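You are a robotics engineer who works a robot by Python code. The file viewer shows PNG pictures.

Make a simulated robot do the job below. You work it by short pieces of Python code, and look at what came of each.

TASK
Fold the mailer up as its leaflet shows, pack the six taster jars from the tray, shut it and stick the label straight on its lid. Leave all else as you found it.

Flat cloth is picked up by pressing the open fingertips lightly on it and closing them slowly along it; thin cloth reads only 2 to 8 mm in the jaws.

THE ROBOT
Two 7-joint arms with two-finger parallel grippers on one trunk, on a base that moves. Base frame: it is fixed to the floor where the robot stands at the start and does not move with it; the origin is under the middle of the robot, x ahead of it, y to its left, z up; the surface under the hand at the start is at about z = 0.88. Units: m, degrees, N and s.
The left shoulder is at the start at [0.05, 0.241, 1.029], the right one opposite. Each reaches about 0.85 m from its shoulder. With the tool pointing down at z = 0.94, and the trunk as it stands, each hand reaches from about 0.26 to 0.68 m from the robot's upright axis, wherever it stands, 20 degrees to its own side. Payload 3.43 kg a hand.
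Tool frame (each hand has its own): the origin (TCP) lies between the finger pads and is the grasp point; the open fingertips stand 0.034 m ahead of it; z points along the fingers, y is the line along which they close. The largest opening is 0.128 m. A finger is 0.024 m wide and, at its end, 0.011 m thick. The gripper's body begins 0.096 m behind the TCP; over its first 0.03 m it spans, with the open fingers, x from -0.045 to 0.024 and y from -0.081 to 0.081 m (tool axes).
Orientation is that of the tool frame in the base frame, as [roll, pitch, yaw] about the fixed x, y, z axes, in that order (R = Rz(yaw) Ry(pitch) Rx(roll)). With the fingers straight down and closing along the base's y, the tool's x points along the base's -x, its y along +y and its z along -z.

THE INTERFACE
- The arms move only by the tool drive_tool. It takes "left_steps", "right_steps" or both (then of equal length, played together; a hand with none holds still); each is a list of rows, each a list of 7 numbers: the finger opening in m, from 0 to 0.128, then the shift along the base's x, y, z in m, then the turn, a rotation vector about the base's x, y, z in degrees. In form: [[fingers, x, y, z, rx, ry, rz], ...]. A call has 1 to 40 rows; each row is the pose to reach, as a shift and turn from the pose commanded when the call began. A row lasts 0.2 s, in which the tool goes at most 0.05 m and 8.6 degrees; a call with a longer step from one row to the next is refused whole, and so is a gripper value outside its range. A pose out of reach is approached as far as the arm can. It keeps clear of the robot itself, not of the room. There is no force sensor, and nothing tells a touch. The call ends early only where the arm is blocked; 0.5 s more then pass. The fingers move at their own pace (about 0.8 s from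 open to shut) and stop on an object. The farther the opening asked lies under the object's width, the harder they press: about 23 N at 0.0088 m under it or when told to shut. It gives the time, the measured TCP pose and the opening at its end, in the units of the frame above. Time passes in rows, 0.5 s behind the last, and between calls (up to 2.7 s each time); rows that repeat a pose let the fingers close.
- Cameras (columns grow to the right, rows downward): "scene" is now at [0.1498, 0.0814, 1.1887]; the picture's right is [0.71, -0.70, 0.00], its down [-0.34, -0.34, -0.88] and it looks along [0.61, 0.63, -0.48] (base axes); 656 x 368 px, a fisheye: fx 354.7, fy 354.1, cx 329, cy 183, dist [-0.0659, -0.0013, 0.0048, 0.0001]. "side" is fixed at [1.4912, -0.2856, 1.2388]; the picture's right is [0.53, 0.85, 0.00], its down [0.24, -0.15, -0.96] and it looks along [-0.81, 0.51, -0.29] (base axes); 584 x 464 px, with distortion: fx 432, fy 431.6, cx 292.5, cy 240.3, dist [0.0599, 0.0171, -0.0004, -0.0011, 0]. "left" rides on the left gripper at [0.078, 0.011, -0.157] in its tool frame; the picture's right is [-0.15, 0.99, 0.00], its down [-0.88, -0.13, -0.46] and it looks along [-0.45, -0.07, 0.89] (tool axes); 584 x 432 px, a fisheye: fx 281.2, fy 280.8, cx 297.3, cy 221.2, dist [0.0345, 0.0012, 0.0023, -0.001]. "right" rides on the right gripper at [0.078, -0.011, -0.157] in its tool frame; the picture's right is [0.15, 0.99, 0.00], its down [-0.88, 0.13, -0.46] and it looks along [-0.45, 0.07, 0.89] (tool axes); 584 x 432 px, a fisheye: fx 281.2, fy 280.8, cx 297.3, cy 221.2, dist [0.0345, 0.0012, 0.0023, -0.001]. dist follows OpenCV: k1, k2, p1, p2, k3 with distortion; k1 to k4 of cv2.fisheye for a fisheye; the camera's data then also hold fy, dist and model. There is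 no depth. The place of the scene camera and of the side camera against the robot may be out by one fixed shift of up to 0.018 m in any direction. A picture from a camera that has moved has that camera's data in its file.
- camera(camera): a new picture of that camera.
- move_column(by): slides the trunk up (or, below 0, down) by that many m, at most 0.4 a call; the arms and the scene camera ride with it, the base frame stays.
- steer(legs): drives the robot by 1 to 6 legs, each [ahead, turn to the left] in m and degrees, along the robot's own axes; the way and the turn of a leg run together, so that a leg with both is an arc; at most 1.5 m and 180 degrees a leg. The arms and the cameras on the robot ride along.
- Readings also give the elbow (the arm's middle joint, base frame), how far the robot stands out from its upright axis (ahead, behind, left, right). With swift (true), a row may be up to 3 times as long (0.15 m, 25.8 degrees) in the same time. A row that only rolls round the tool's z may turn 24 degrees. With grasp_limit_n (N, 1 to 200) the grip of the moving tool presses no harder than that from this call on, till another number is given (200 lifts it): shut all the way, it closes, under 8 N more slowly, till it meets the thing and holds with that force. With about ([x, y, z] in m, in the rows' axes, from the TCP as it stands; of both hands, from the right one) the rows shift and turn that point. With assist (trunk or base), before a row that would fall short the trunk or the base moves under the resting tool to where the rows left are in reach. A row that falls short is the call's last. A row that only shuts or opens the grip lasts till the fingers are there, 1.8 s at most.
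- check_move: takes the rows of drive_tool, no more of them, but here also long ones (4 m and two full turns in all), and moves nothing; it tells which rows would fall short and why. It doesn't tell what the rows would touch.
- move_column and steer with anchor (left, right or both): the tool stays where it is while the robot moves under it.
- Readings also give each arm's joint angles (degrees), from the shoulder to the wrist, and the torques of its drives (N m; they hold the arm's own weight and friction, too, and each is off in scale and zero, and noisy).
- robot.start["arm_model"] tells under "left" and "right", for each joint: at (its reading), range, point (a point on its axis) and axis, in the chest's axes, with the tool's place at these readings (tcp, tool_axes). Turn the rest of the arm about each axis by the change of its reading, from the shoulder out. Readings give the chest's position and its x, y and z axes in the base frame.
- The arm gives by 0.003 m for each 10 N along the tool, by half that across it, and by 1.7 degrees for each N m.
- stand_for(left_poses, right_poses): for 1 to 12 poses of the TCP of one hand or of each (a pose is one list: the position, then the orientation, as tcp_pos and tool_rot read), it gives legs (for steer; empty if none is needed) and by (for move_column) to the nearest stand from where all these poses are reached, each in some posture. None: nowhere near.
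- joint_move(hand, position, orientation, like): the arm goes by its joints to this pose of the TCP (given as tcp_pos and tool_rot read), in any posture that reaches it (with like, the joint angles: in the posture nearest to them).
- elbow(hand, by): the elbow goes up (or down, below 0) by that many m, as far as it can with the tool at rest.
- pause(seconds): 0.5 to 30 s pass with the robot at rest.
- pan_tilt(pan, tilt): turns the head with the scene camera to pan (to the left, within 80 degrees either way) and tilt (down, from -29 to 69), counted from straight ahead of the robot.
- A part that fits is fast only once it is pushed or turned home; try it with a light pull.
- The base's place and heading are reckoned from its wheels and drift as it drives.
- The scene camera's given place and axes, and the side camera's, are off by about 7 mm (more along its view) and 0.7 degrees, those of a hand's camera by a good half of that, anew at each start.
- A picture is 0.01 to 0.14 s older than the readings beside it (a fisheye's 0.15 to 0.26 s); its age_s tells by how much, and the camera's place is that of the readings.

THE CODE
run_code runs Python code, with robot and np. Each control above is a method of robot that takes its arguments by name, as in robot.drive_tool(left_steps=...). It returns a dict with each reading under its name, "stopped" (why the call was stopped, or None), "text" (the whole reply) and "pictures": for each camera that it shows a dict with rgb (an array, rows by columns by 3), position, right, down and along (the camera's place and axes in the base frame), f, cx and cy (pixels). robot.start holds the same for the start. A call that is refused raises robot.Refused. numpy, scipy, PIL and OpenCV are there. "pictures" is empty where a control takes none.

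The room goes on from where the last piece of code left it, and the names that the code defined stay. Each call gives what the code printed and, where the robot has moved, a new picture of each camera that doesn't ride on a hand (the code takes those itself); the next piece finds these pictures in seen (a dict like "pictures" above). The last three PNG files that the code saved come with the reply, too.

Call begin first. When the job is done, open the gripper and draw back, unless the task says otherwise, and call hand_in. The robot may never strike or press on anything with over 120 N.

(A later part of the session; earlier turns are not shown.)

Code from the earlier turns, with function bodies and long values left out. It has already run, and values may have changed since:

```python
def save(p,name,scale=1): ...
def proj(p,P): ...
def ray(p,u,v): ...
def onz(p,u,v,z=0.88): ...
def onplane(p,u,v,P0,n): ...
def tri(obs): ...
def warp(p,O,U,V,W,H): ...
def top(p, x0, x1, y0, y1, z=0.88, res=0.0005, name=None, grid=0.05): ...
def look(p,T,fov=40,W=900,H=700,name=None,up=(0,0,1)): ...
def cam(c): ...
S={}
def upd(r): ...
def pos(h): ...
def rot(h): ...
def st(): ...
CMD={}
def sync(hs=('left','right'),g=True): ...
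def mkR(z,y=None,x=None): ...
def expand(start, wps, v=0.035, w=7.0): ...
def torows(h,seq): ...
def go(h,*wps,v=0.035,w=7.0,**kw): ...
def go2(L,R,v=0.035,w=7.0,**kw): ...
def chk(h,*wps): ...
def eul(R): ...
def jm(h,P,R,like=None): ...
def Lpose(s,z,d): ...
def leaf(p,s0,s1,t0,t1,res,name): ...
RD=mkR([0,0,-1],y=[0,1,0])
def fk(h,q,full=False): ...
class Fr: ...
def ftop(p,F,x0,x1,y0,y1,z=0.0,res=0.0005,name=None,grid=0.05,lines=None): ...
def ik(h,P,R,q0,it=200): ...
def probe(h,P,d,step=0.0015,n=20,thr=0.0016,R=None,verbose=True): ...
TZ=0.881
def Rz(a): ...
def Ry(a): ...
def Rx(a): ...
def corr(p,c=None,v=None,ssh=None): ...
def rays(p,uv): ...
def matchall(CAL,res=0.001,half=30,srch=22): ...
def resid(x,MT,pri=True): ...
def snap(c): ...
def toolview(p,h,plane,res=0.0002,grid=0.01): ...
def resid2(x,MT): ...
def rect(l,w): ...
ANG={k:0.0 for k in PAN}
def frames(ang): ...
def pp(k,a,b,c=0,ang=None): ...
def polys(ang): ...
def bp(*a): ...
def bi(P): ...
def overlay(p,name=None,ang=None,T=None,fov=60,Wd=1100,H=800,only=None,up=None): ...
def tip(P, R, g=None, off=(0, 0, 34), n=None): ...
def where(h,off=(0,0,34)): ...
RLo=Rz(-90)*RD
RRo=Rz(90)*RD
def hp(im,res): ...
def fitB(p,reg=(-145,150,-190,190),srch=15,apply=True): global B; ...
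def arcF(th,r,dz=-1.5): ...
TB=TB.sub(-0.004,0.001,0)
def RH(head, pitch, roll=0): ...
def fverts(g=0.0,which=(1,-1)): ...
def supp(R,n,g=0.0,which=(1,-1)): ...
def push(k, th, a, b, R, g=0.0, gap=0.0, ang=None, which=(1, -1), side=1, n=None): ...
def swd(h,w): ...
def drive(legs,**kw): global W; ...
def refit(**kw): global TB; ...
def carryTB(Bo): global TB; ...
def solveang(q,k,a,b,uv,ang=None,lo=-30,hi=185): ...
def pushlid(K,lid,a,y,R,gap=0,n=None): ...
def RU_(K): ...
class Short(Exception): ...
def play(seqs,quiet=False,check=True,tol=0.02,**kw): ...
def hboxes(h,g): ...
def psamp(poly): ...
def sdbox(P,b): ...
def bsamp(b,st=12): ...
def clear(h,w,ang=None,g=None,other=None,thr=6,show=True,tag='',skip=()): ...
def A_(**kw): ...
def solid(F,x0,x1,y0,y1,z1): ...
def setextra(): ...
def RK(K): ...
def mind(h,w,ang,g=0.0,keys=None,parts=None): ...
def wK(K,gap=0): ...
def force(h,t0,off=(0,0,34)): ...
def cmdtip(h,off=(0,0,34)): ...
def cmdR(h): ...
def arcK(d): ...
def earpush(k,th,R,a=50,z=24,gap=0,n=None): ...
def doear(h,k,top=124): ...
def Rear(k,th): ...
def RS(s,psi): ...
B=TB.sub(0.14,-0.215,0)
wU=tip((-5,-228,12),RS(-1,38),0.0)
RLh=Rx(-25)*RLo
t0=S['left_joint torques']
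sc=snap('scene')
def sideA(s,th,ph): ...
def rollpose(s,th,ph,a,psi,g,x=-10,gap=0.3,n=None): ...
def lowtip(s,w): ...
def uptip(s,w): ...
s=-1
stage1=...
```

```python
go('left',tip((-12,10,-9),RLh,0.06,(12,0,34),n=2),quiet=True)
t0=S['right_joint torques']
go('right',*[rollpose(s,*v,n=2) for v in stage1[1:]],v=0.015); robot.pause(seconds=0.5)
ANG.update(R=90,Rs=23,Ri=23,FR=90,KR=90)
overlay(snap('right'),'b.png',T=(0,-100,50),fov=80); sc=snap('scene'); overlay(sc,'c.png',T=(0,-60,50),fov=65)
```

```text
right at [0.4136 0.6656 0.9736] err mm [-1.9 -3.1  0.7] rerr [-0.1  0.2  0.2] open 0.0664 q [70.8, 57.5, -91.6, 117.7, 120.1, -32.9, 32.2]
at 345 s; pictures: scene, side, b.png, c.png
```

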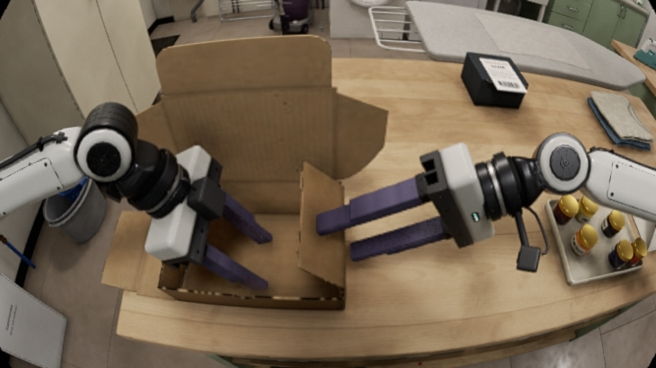

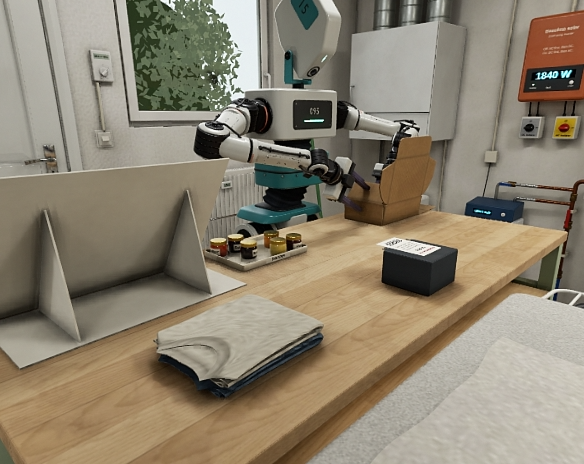

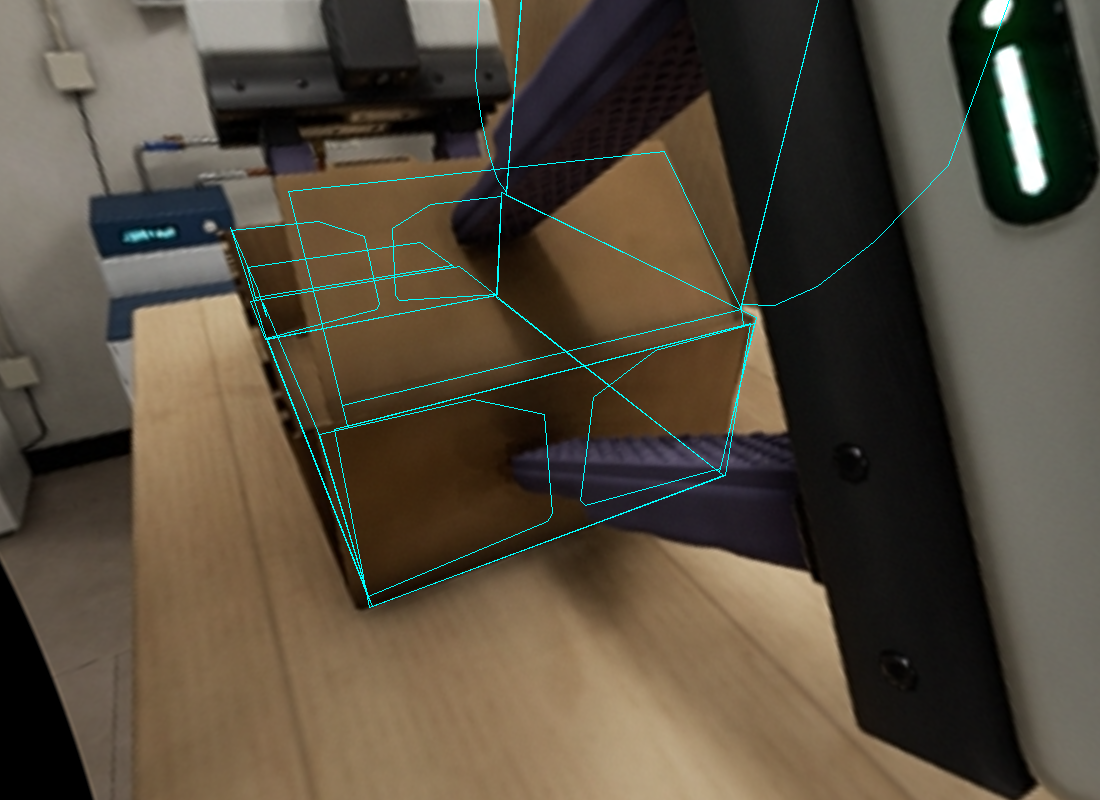

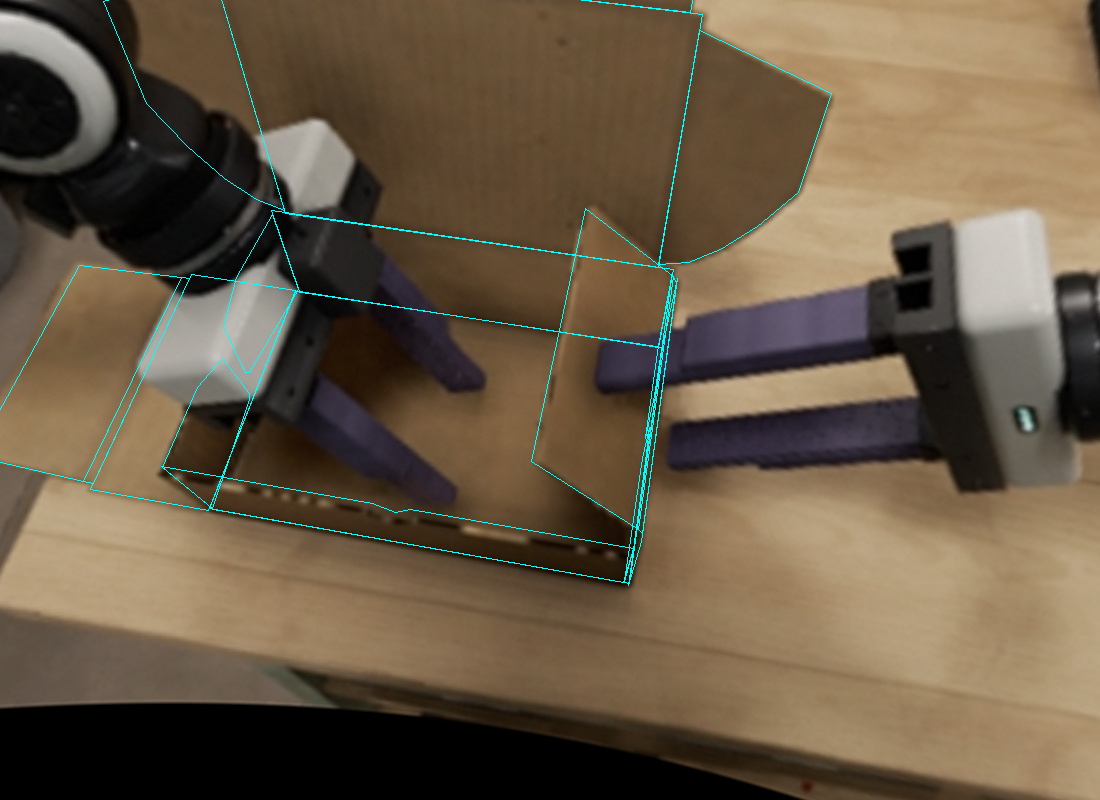

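```python
def rollg(s,ph,uo=117.0,a=None,psi=None,x=-10,n=2):
    psi=np.interp(ph,[46,60,90,120,150,180],[31,36,48,62,76,89]) if psi is None else psi
    a=np.interp(ph,[46,120,180],[45,45,50]) if a is None else a
    w=rollpose(s,90,ph,a,psi,0.05,x); u=uptip(s,w)[0]; g=(uo-u)/np.sin(np.radians(psi))/1000
    return rollpose(s,90,ph,a,psi,float(min(g,0.07)),x,n=n)
for ph in(55,65,75,85,95,105,115,125,135,145,155,165,172,180):
    w=rollg(s,ph); clear('right',w,sideA(s,90,ph),other=CMD['left'],tag='%d g%.1f up%s low%s'%(ph,w[2]*1000,uptip(s,w),lowtip(s,w)),thr=3)
go('right',*[rollg(s,ph) for ph in(55,65,75,85,95,105,115,125,135)],v=0.015); robot.pause(seconds=0.5)
ANG.update(Rs=67,Ri=67,F=83)
overlay(snap('right'),'b.png',T=(0,-100,50),fov=70); sc=snap('scene'); overlay(sc,'c.png',T=(0,-60,50),fov=55)
```

```text
55 g63.0 up[81.6 98. ] low[117.  46.] sw 0.35 R/tip- 1, Ri/tip+ 1
65 g64.5 up[77.3 92.1] low[117.   41.3] sw 0.35 R/tip- 1, Ri/tip+ 0
75 g64.3 up[74.  85.5] low[117.   37.8] sw 0.34 R/tip- 1, Ri/tip+ 0
85 g62.8 up[71.8 78.5] low[117.   34.8] sw 0.34 R/tip- 1, Ri/tip+ 0
95 g60.0 up[70.8 71.1] low[117.   32.8] sw 0.34 R/tip- 1, Ri/tip+ 0
105 g56.0 up[71.1 63.6] low[117.   31.5] sw 0.35 R/tip- 1, Ri/tip+ 1
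115 g51.4 up[72.6 56.2] low[117.   30.3] sw 0.35 R/tip- 1, Ri/tip+ 1
125 g46.6 up[75.  48.9] low[117.   28.7] sw 0.36 R/tip- 1, Ri/tip+ 1
135 g41.3 up[78.4 41.7] low[117.   26.9] sw 0.36 R/tip- 1, Ri/tip+ 1
145 g35.2 up[83.2 35.1] low[117.   25.1] sw 0.37 R/tip- 1, Ri/tip+ 0
155 g28.5 up[89.1 29.2] low[117.   23.3] sw 0.38 R/tip- 1, Ri/tip+ 1
165 g21.0 up[96.2 24.3] low[117.   21.6] sw 0.39 R/tip- 1, Ri/tip+ 1
172 g15.3 up[101.7  21.6] low[117.   20.4] sw 0.39 R/tip- 1, Ri/tip+ 1
180 g8.5 up[108.5  19.4] low[117.   19.2] sw 0.40 FR/tip+ 2, FR/fin+ 3, R/tip- 1, R/fin- 1, Rs/fin+ -1, Ri/tip+ -0, Ri/fin+ -1
right at [0.4084 0.6893 0.9484] err mm [-1.4 -1.1  1.3] rerr [ 0.1 -0.1 -0.1] open 0.0419 q [96.8, 31.7, -106.1, 115.7, 92.6, -55.4, 82.5]
at 349 s; pictures: scene, side, b.png, c.png
```

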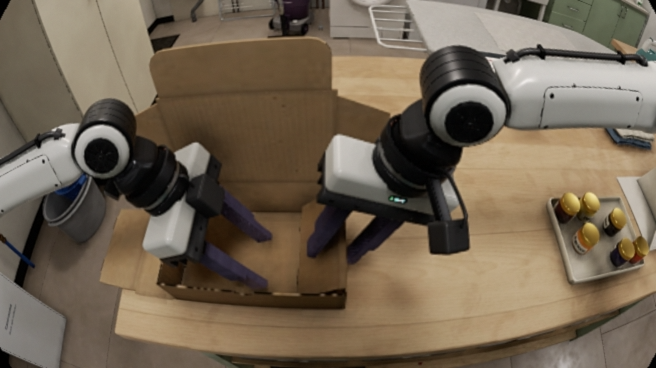

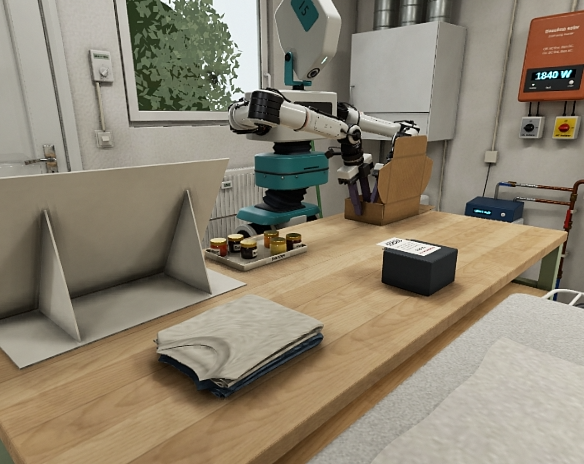

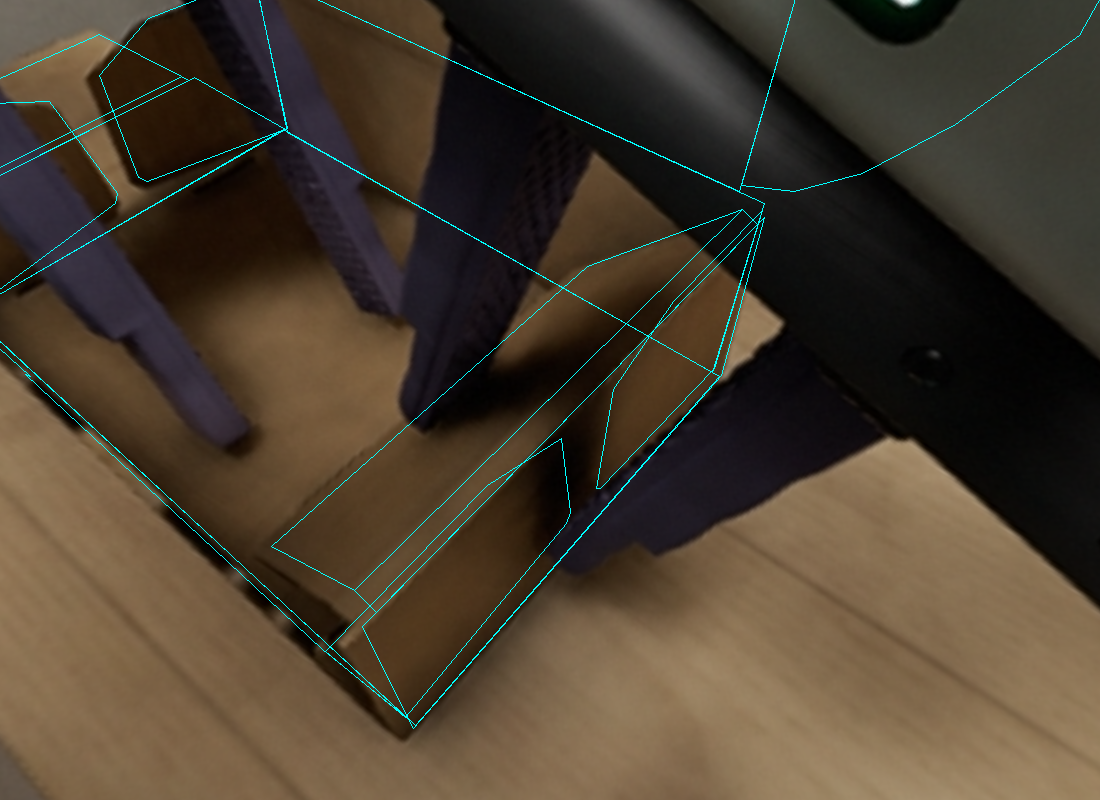

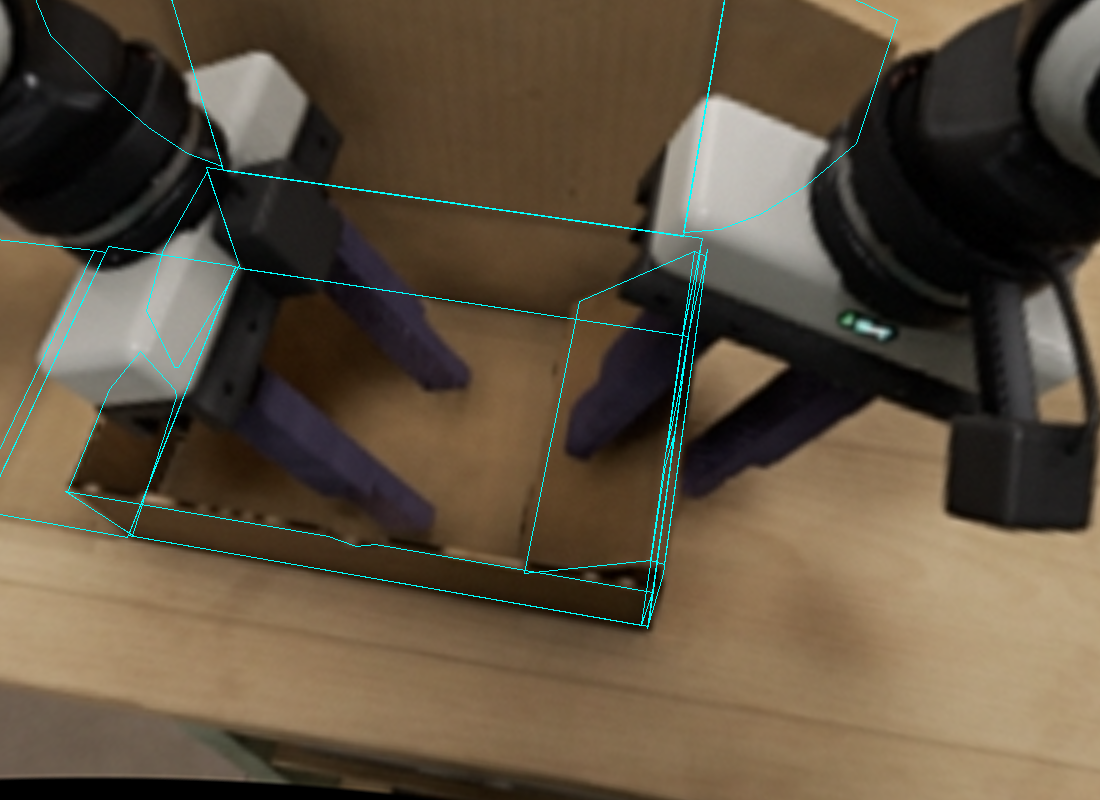

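```python
go('right',*[rollg(s,ph,n=3) for ph in(145,155,165,172)],v=0.015)
w=rollg(s,180); go('right',(w[0],w[1],0.008,4)); 
go('right',(None,None,0.0,4)); robot.pause(seconds=0.5)
ANG.update(Rs=90,Ri=90,F=87,K=88)
overlay(snap('right'),'a.png',T=(0,-100,30),fov=60,only=[])
go('right',(None,None,0.04,4)); robot.pause(seconds=1.0)
overlay(snap('right'),'b.png',T=(0,-100,30),fov=60); sc=snap('scene'); overlay(sc,'c.png',T=(0,-60,50),fov=55)
```

```text
right at [0.4077 0.6909 0.9403] err mm [-2.7  2.5  4.4] rerr [ 1.4  0.2 -0. ] open 0.0216 q [100.3, 19.4, -107.9, 109.1, 94.8, -67.4, 87.9]
right at [0.4076 0.6916 0.9431] err mm [-3.1  4.5  8.8] rerr [ 2.2  0.5 -0. ] open 0.0213 q [100.7, 17.0, -108.0, 107.3, 95.9, -69.8, 88.1]
right at [0.4076 0.6916 0.9431] err mm [-3.1  4.5  8.8] rerr [ 2.   0.6 -0. ] open 0.0212 q [100.7, 16.9, -108.0, 107.2, 95.9, -69.8, 88.1]
right at [0.4082 0.6863 0.9356] err mm [-2.5 -0.8  1.3] rerr [ 0.   0.2 -0. ] open 0.041 q [100.5, 16.1, -108.9, 106.7, 95.7, -70.9, 88.4]
at 357 s; pictures: scene, side, a.png, b.png, c.png
```

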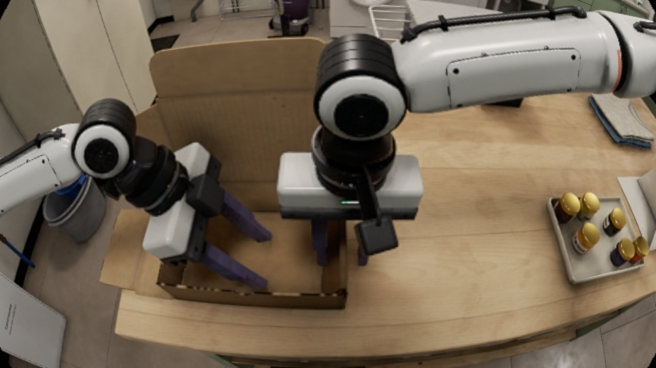

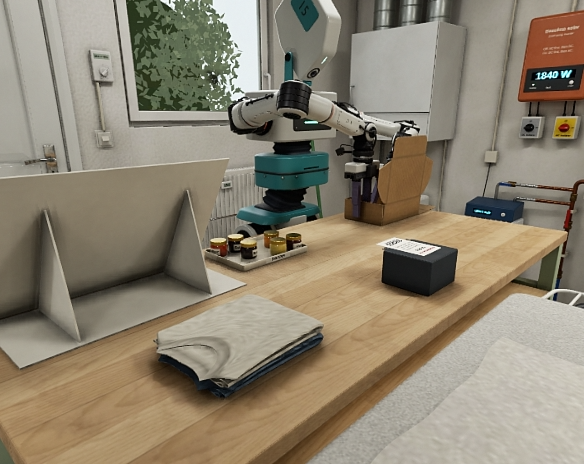

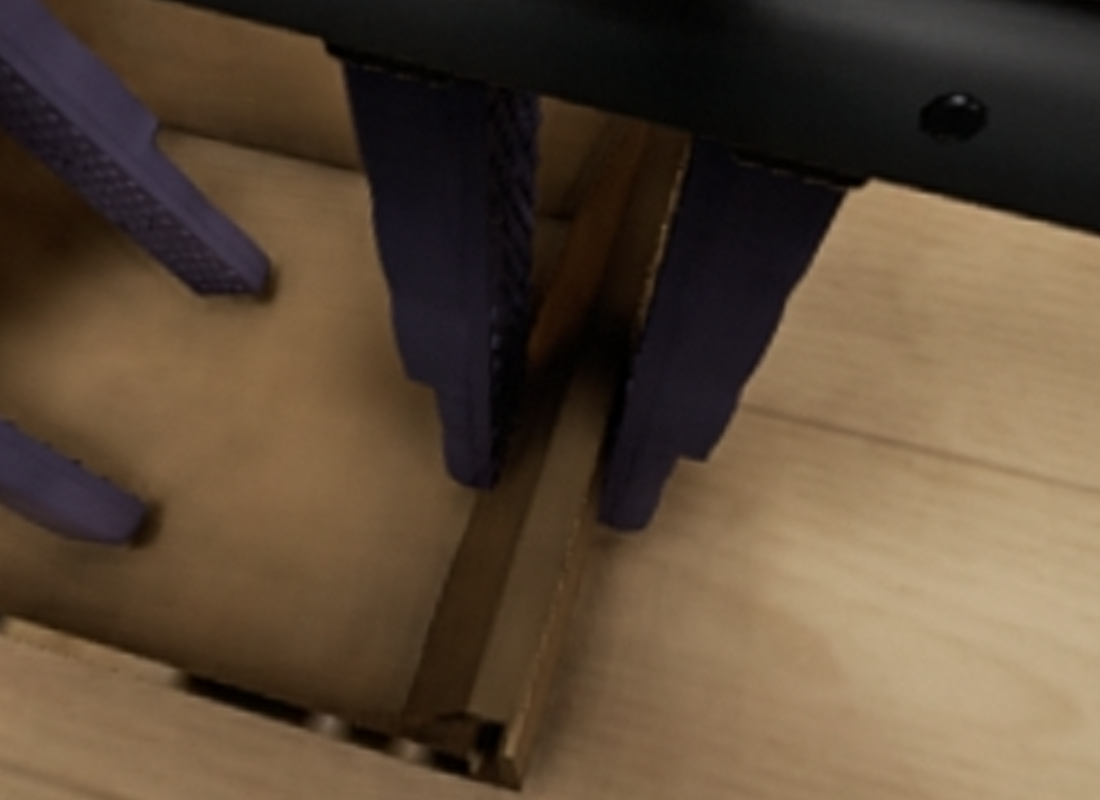

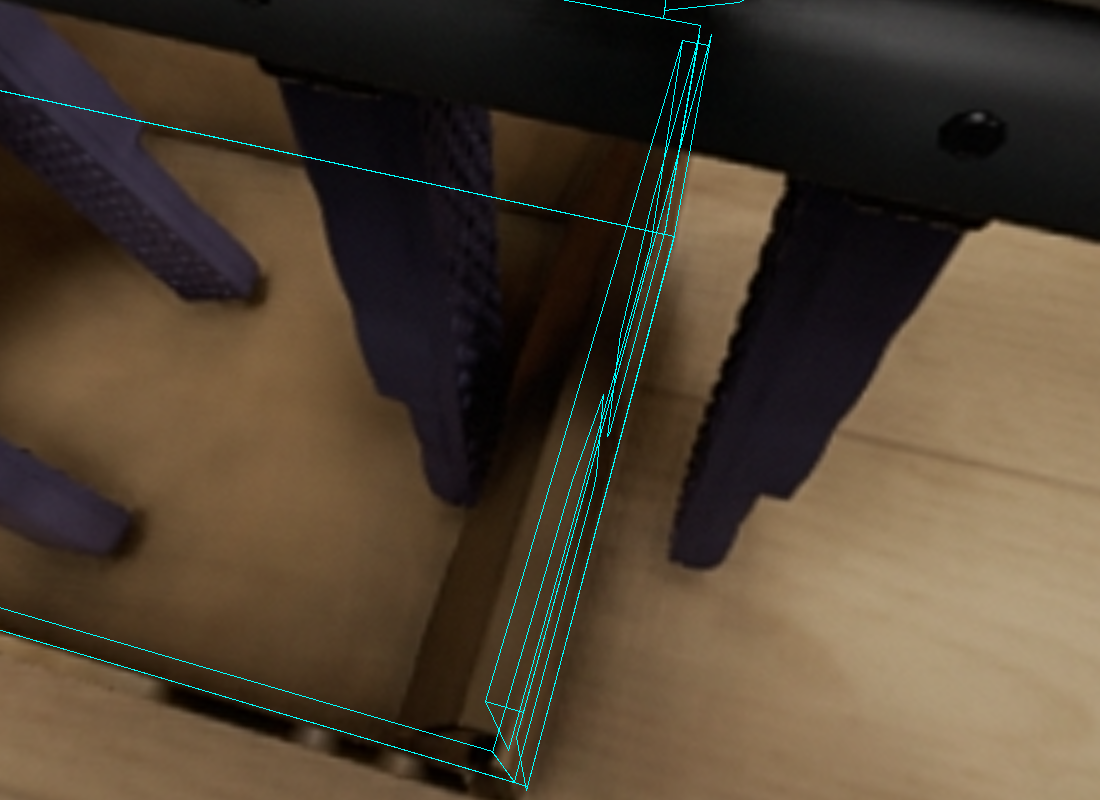

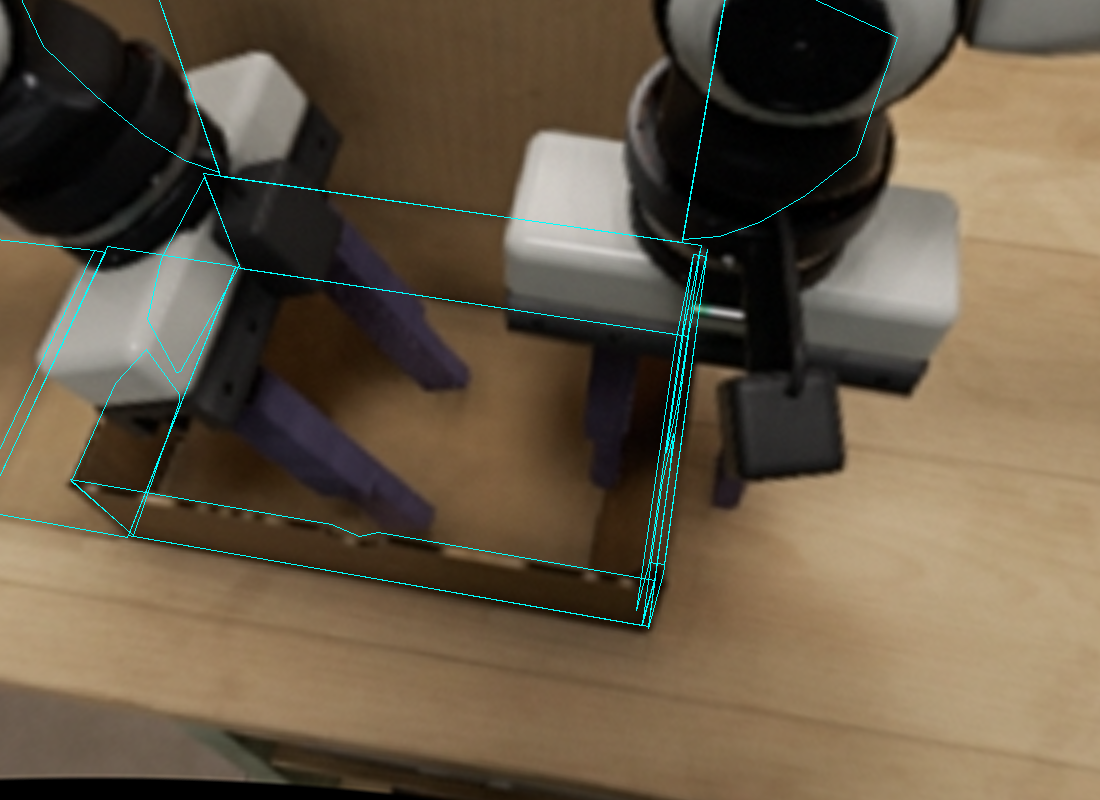

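```python
pr=snap('right'); q=look(pr,bp(0,-100,30),60,1100,800,up=(0,0,1) if False else None or B.v(1,0,0))
qq=overlay(pr,None,T=(0,-100,30),fov=60)
for uv,z in(((460,540),3),((405,715),3),((600,115+20),3),((462,722),69),((510,740),69),((528,788),1)):
    print(uv,bi(onz(qq,*uv,TZ+z/1000)))
pl=snap('left'); overlay(pl,'a.png',T=(-10,-100,20),fov=40,only=[])
overlay(pr,'b.png',T=(-55,-105,50),fov=30,only=[])
save(pl,'c.png',1.5)
```

```text
(460, 540) [-26.9847 -85.8382   3.    ]
(405, 715) [-67.2278 -86.6337   3.    ]
(600, 135) [102.9027 -86.8857   3.    ]
(462, 722) [ -74.5203 -107.3089   69.    ]
(510, 740) [ -75.0557 -114.7091   69.    ]
(528, 788) [ -73.9664 -115.6426    1.    ]
at 357 s; pictures: a.png, b.png, c.png
```

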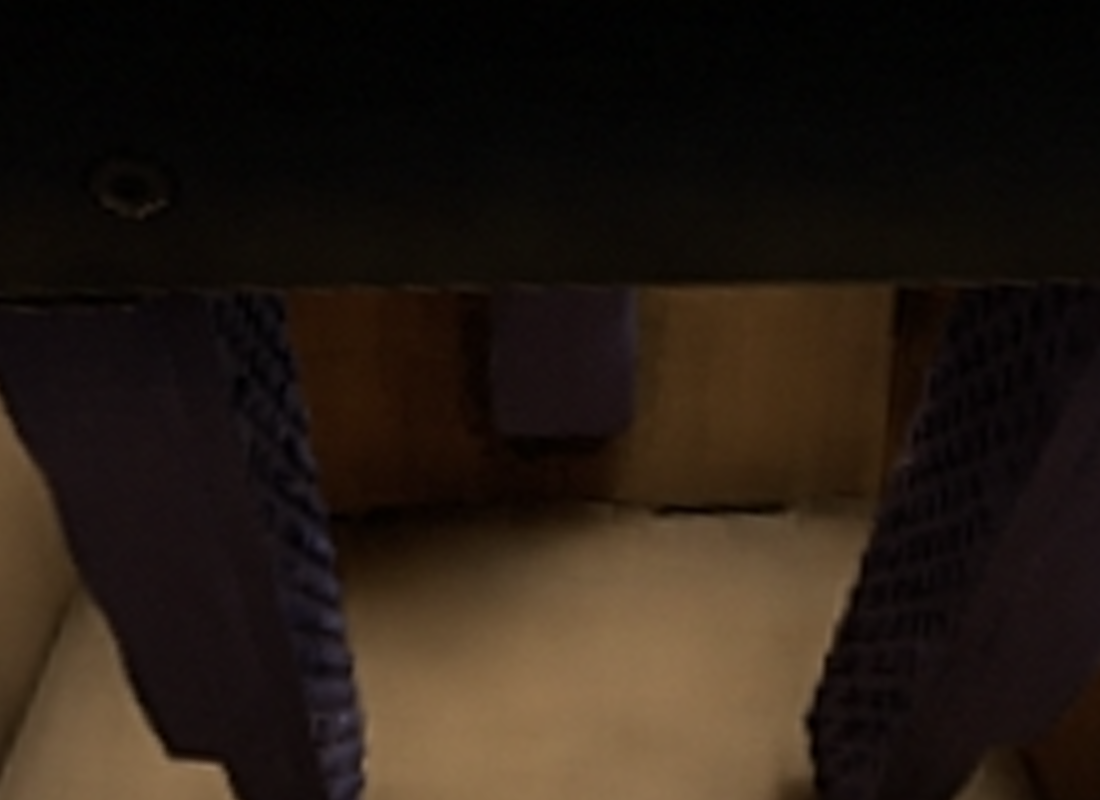

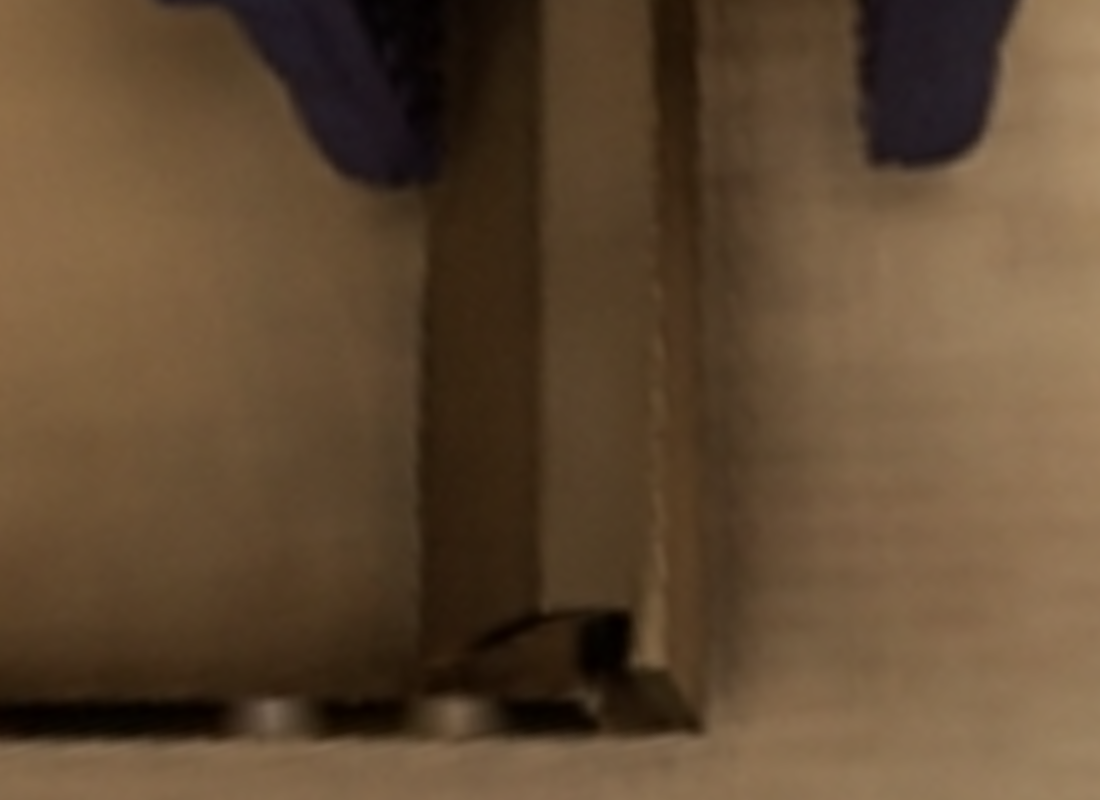

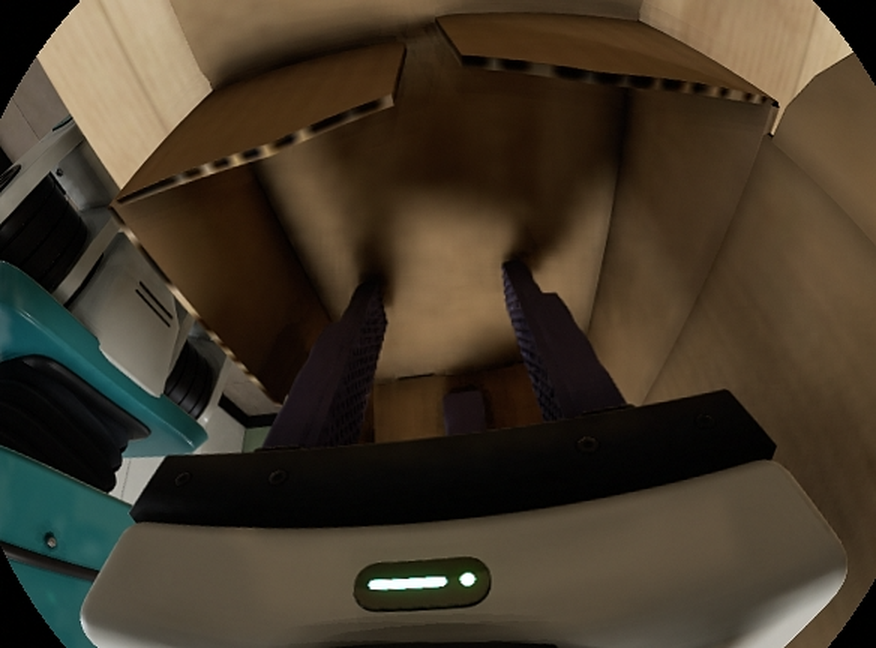

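```python
def vpose(s,u,z,g,x=-10,n=None): return tip((x,s*u,z),RD,g,n=n)
go('right',vpose(s,108,16,0.041,n=2),vpose(s,106,6,0.041,n=3)); print(where('right'))
t0=S['right_joint torques']
go('right',vpose(s,102.5,6,0.030,n=3)); print(where('right'))
go('right',vpose(s,104,6.5,0.0,n=3)); print(where('right'),force('right',t0))
for u,z in((106,8),(108,9.5),(110,11)):
    go('right',vpose(s,u,z,0.0,n=3)); print(where('right'),force('right',t0))
    if S['right_opening']<0.013: break
overlay(snap('right'),'b.png',T=(0,-100,30),fov=60,only=[]); overlay(snap('left'),'a.png',T=(-10,-100,20),fov=40,only=[])
```

```text
right at [0.4075 0.6936 0.9216] err mm [-1.4 -0.6  0.6] rerr [ 0.2  0.1 -0. ] open 0.0403 q [99.0, 13.6, -109.8, 104.5, 94.5, -70.7, 89.0]
[ -11.5287 -106.1356    6.6003]
right at [0.4069 0.6982 0.9213] err mm [-1.1  0.6  0.3] rerr [ 0.4  0.1 -0. ] open 0.0308 q [98.8, 13.2, -109.6, 104.2, 94.4, -70.6, 89.1]
[ -10.8981 -101.4133    6.3008]
right at [0.4098 0.691  0.9217] err mm [ 1.4 -5.2  0.2] rerr [-0.3 -0.2 -0.2] open 0.0088 q [99.5, 13.5, -110.4, 104.6, 94.8, -70.6, 89.0]
[  -9.8352 -109.5257    6.7005] (array([ 0.9, -7.7,  0.4]), array([ 0.54, -0.44, -0.52,  0.22, -0.1 ,  0.27,  0.19]))
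right at [0.4098 0.691  0.9216] err mm [ 0.9 -3.2 -1.4] rerr [-0.3 -0.1 -0.1] open 0.0089 q [99.5, 13.5, -110.4, 104.6, 94.8, -70.7, 89.0]
[  -9.8942 -109.5255    6.6005] (array([ 0.6, -6. , -0.3]), array([ 0.2 , -0.17, -0.2 ,  0.03,  0.03,  0.09, -0.02]))
at 362 s; pictures: scene, side, b.png, a.png
```

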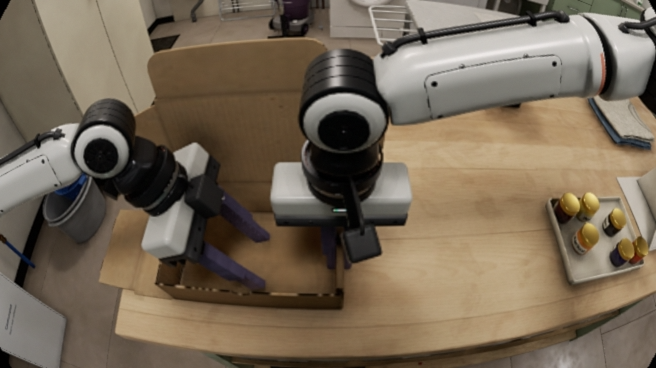

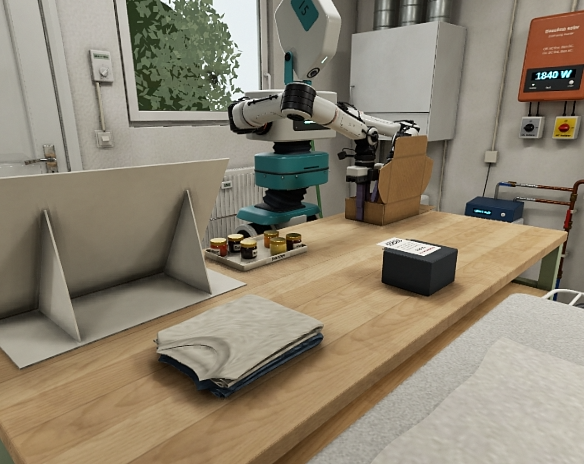

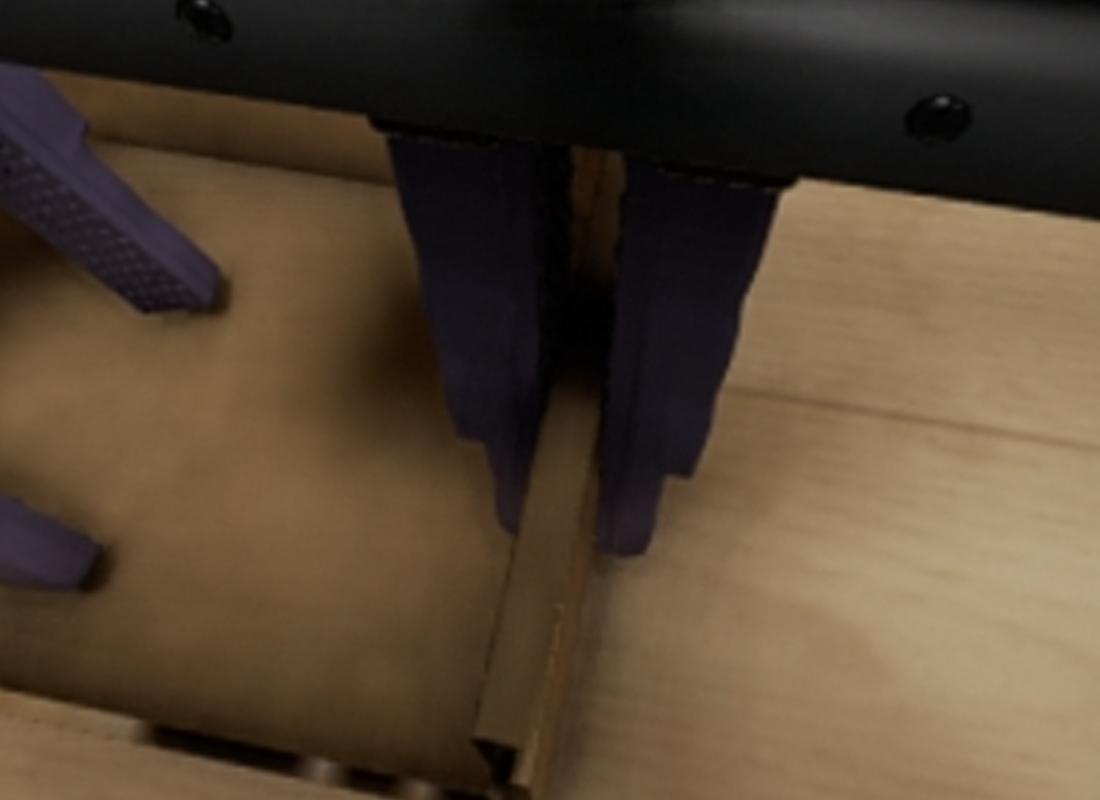

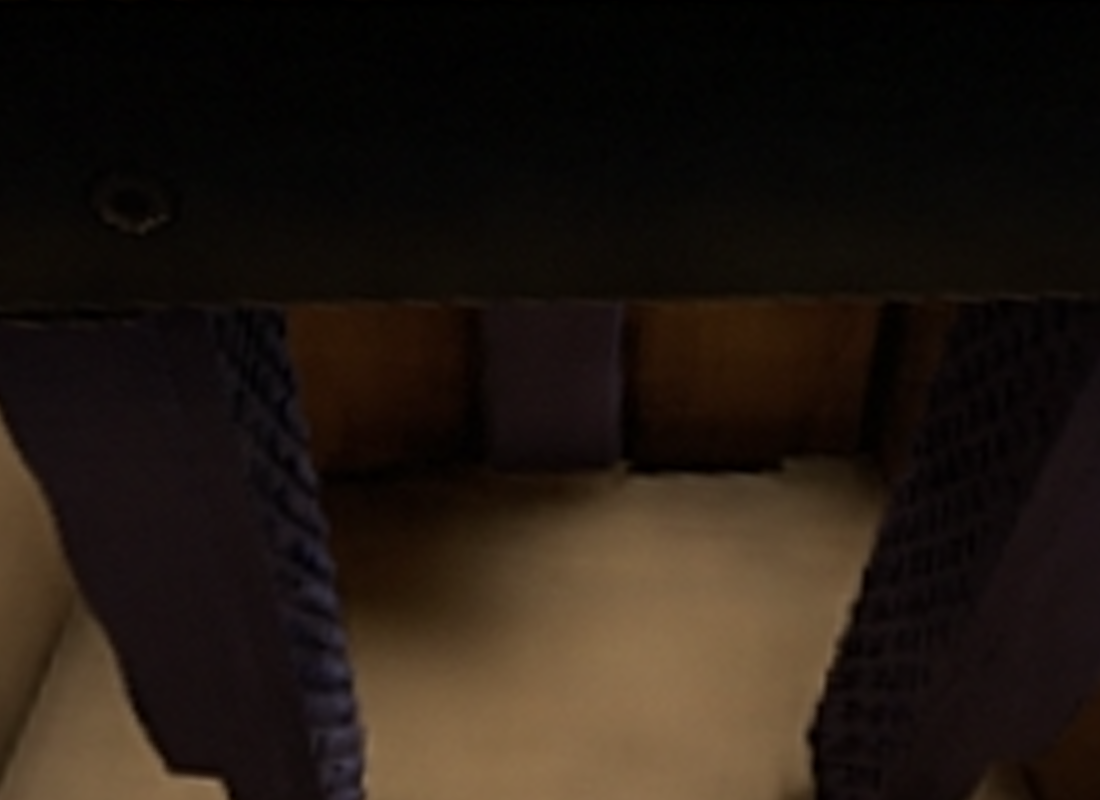

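```python
go('right',vpose(s,109.5,6.5,0.0,n=2),vpose(s,109.5,6.5,0.045,n=4)); go('right',vpose(s,109.5,100,0.045)); robot.pause(seconds=1.0)
ANG.update(R=90,Rs=90,Ri=90)
overlay(snap('right'),'b.png',T=(0,-80,30),fov=60); overlay(snap('left'),'a.png',T=(-10,-100,20),fov=40,only=[]);  overlay(snap('scene'),'c.png',T=(0,-30,50),fov=60)
```

```text
right at [0.4088 0.6906 0.9213] err mm [-0.9 -0.2 -0.2] rerr [ 0.   0.  -0.1] open 0.0446 q [99.4, 14.1, -110.4, 105.0, 94.5, -70.2, 89.0]
right at [0.4078 0.6903 1.0158] err mm [-1.9 -0.5  0.8] rerr [ 0.1  0.  -0.1] open 0.0446 q [108.1, 16.3, -102.3, 105.8, 105.1, -78.7, 86.6]
at 365 s; pictures: scene, side, b.png, a.png, c.png
```

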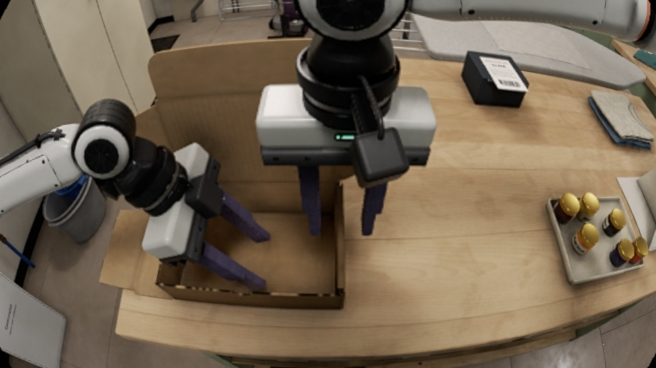

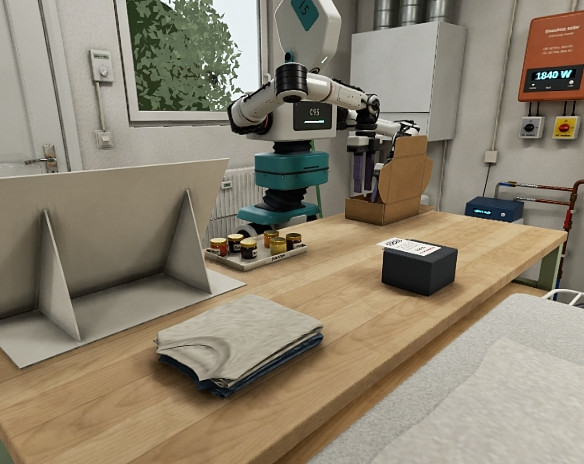

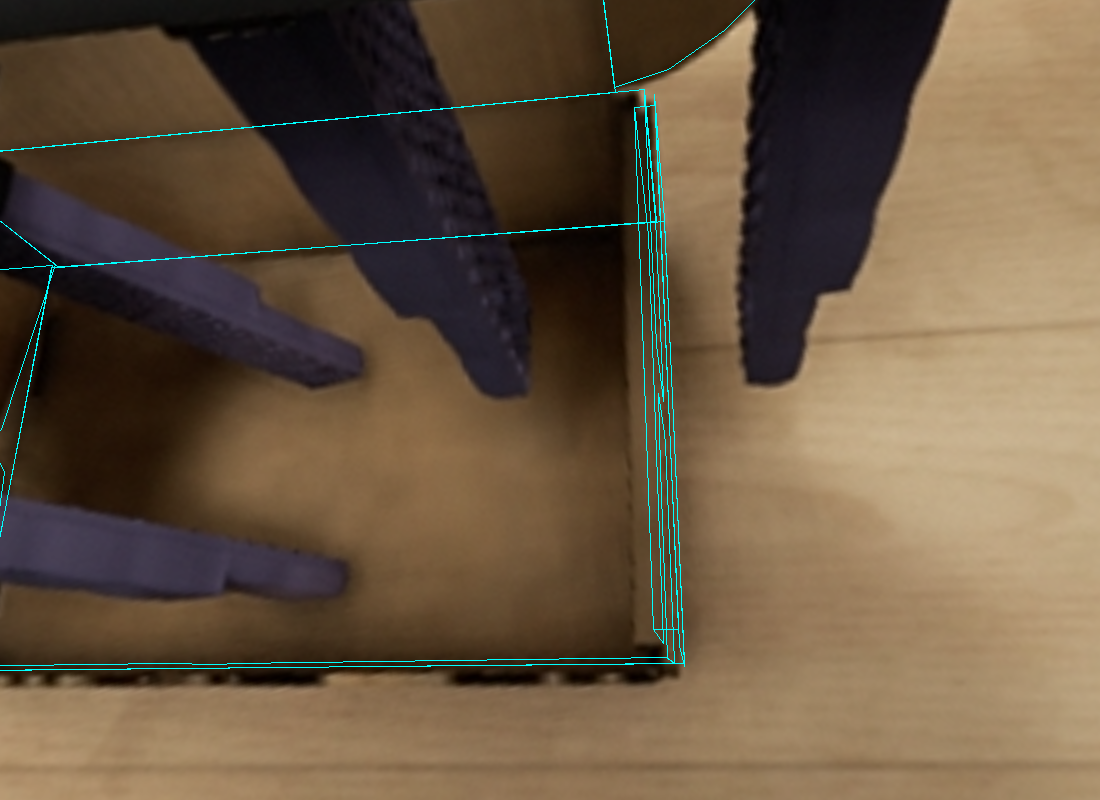

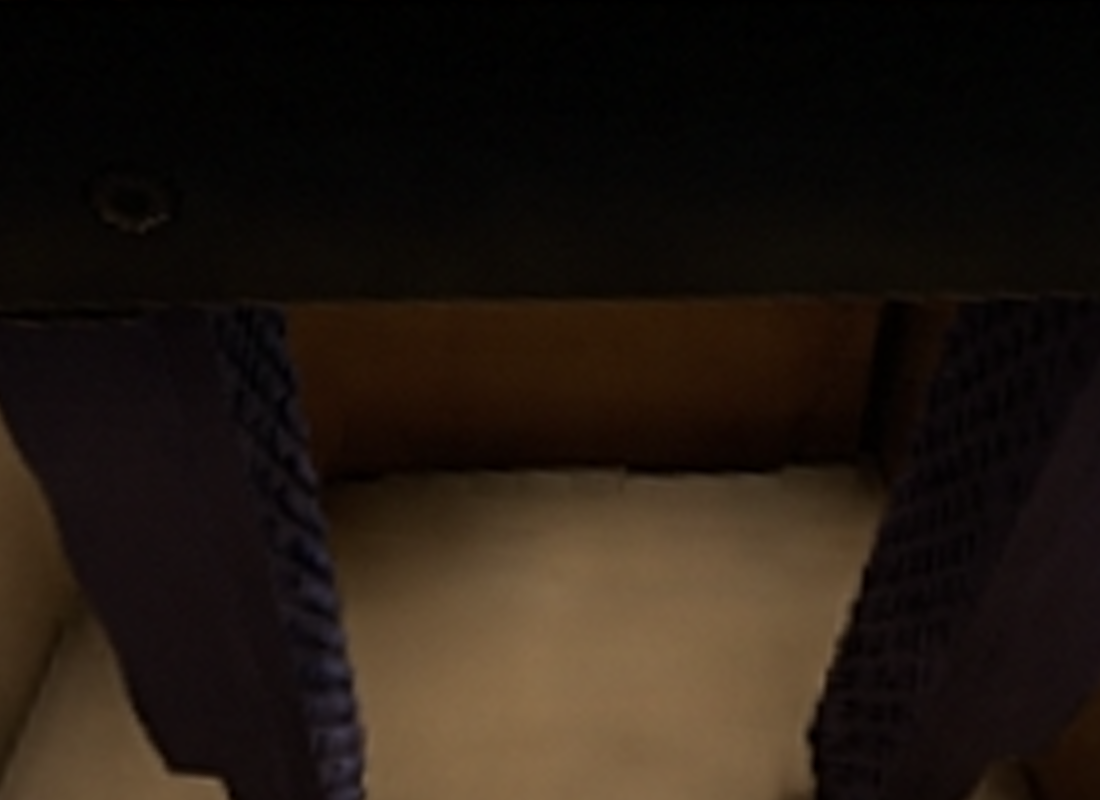

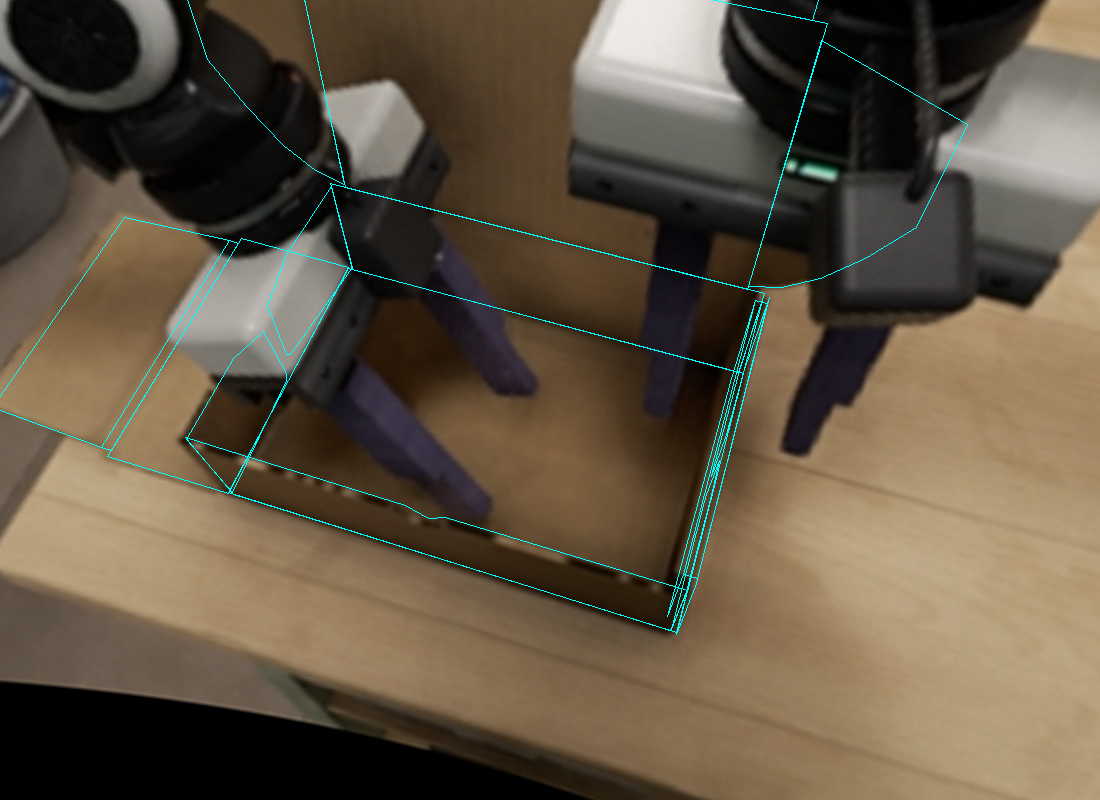

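```python
go('left',tip((-12,10,20),RLh,0.06,(12,0,34)),tip((-12,40,100),RLh,0.06,(12,0,34)),tip((-20,200,130),RS(1,70),0.03),tip((-20,300,70),RS(1,45),0.0))
RRh=Rx(25)*RRo
go('right',tip((-20,-90,120),RH(45,80),0.06),tip((-12,-10,100),RRh,0.06,(12,0,34)),tip((-12,-10,10),RRh,0.06,(12,0,34)))
t0=S['right_joint torques']; go('right',tip((-12,-10,-9),RRh,0.06,(12,0,34),n=4)); print(force('right',t0))
robot.pause(seconds=0.5); sc=snap('scene'); pl=snap('left'); fitB(sc,srch=6,reg=(-80,80,125,275),apply=False); fitB(pl,srch=6,reg=(-80,80,125,275),apply=False)
overlay(pl,'b.png',T=(0,150,20),fov=70); overlay(sc,'c.png',T=(0,100,30),fov=60)
```

```text
left at [0.2912 1.1074 0.9789] err mm [-0.3 -0.6  3.9] rerr [-0.4 -0.6 -0. ] open 0.0 q [65.6, 88.0, -77.8, 85.1, 136.0, -83.5, -11.3]
right at [0.3826 0.7836 0.9267] err mm [-1.2  0.3 -0.2] rerr [-0.2 -0.1 -0. ] open 0.0597 q [88.4, 16.9, -101.8, 105.3, 85.5, -53.7, -0.6]
right at [0.3829 0.7827 0.9177] err mm [-0.9 -0.6  9.8] rerr [ 0.3 -0.  -0. ] open 0.0597 q [87.1, 16.9, -102.3, 104.8, 84.2, -52.9, -0.8]
(array([-2.2, -7.8, 24.5]), array([-0.34,  0.3 ,  0.24,  0.05, -0.02,  0.12, -0.2 ]))
fit ncc 0.20 moved [10.2 -3.5] 3.45 in W [0.4014 0.0899] 2.75
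fit ncc 0.36 moved [4.7 7.2] 2.79 in W [0.3961 0.1006] 2.1
at 375 s; pictures: scene, side, b.png, c.png
```

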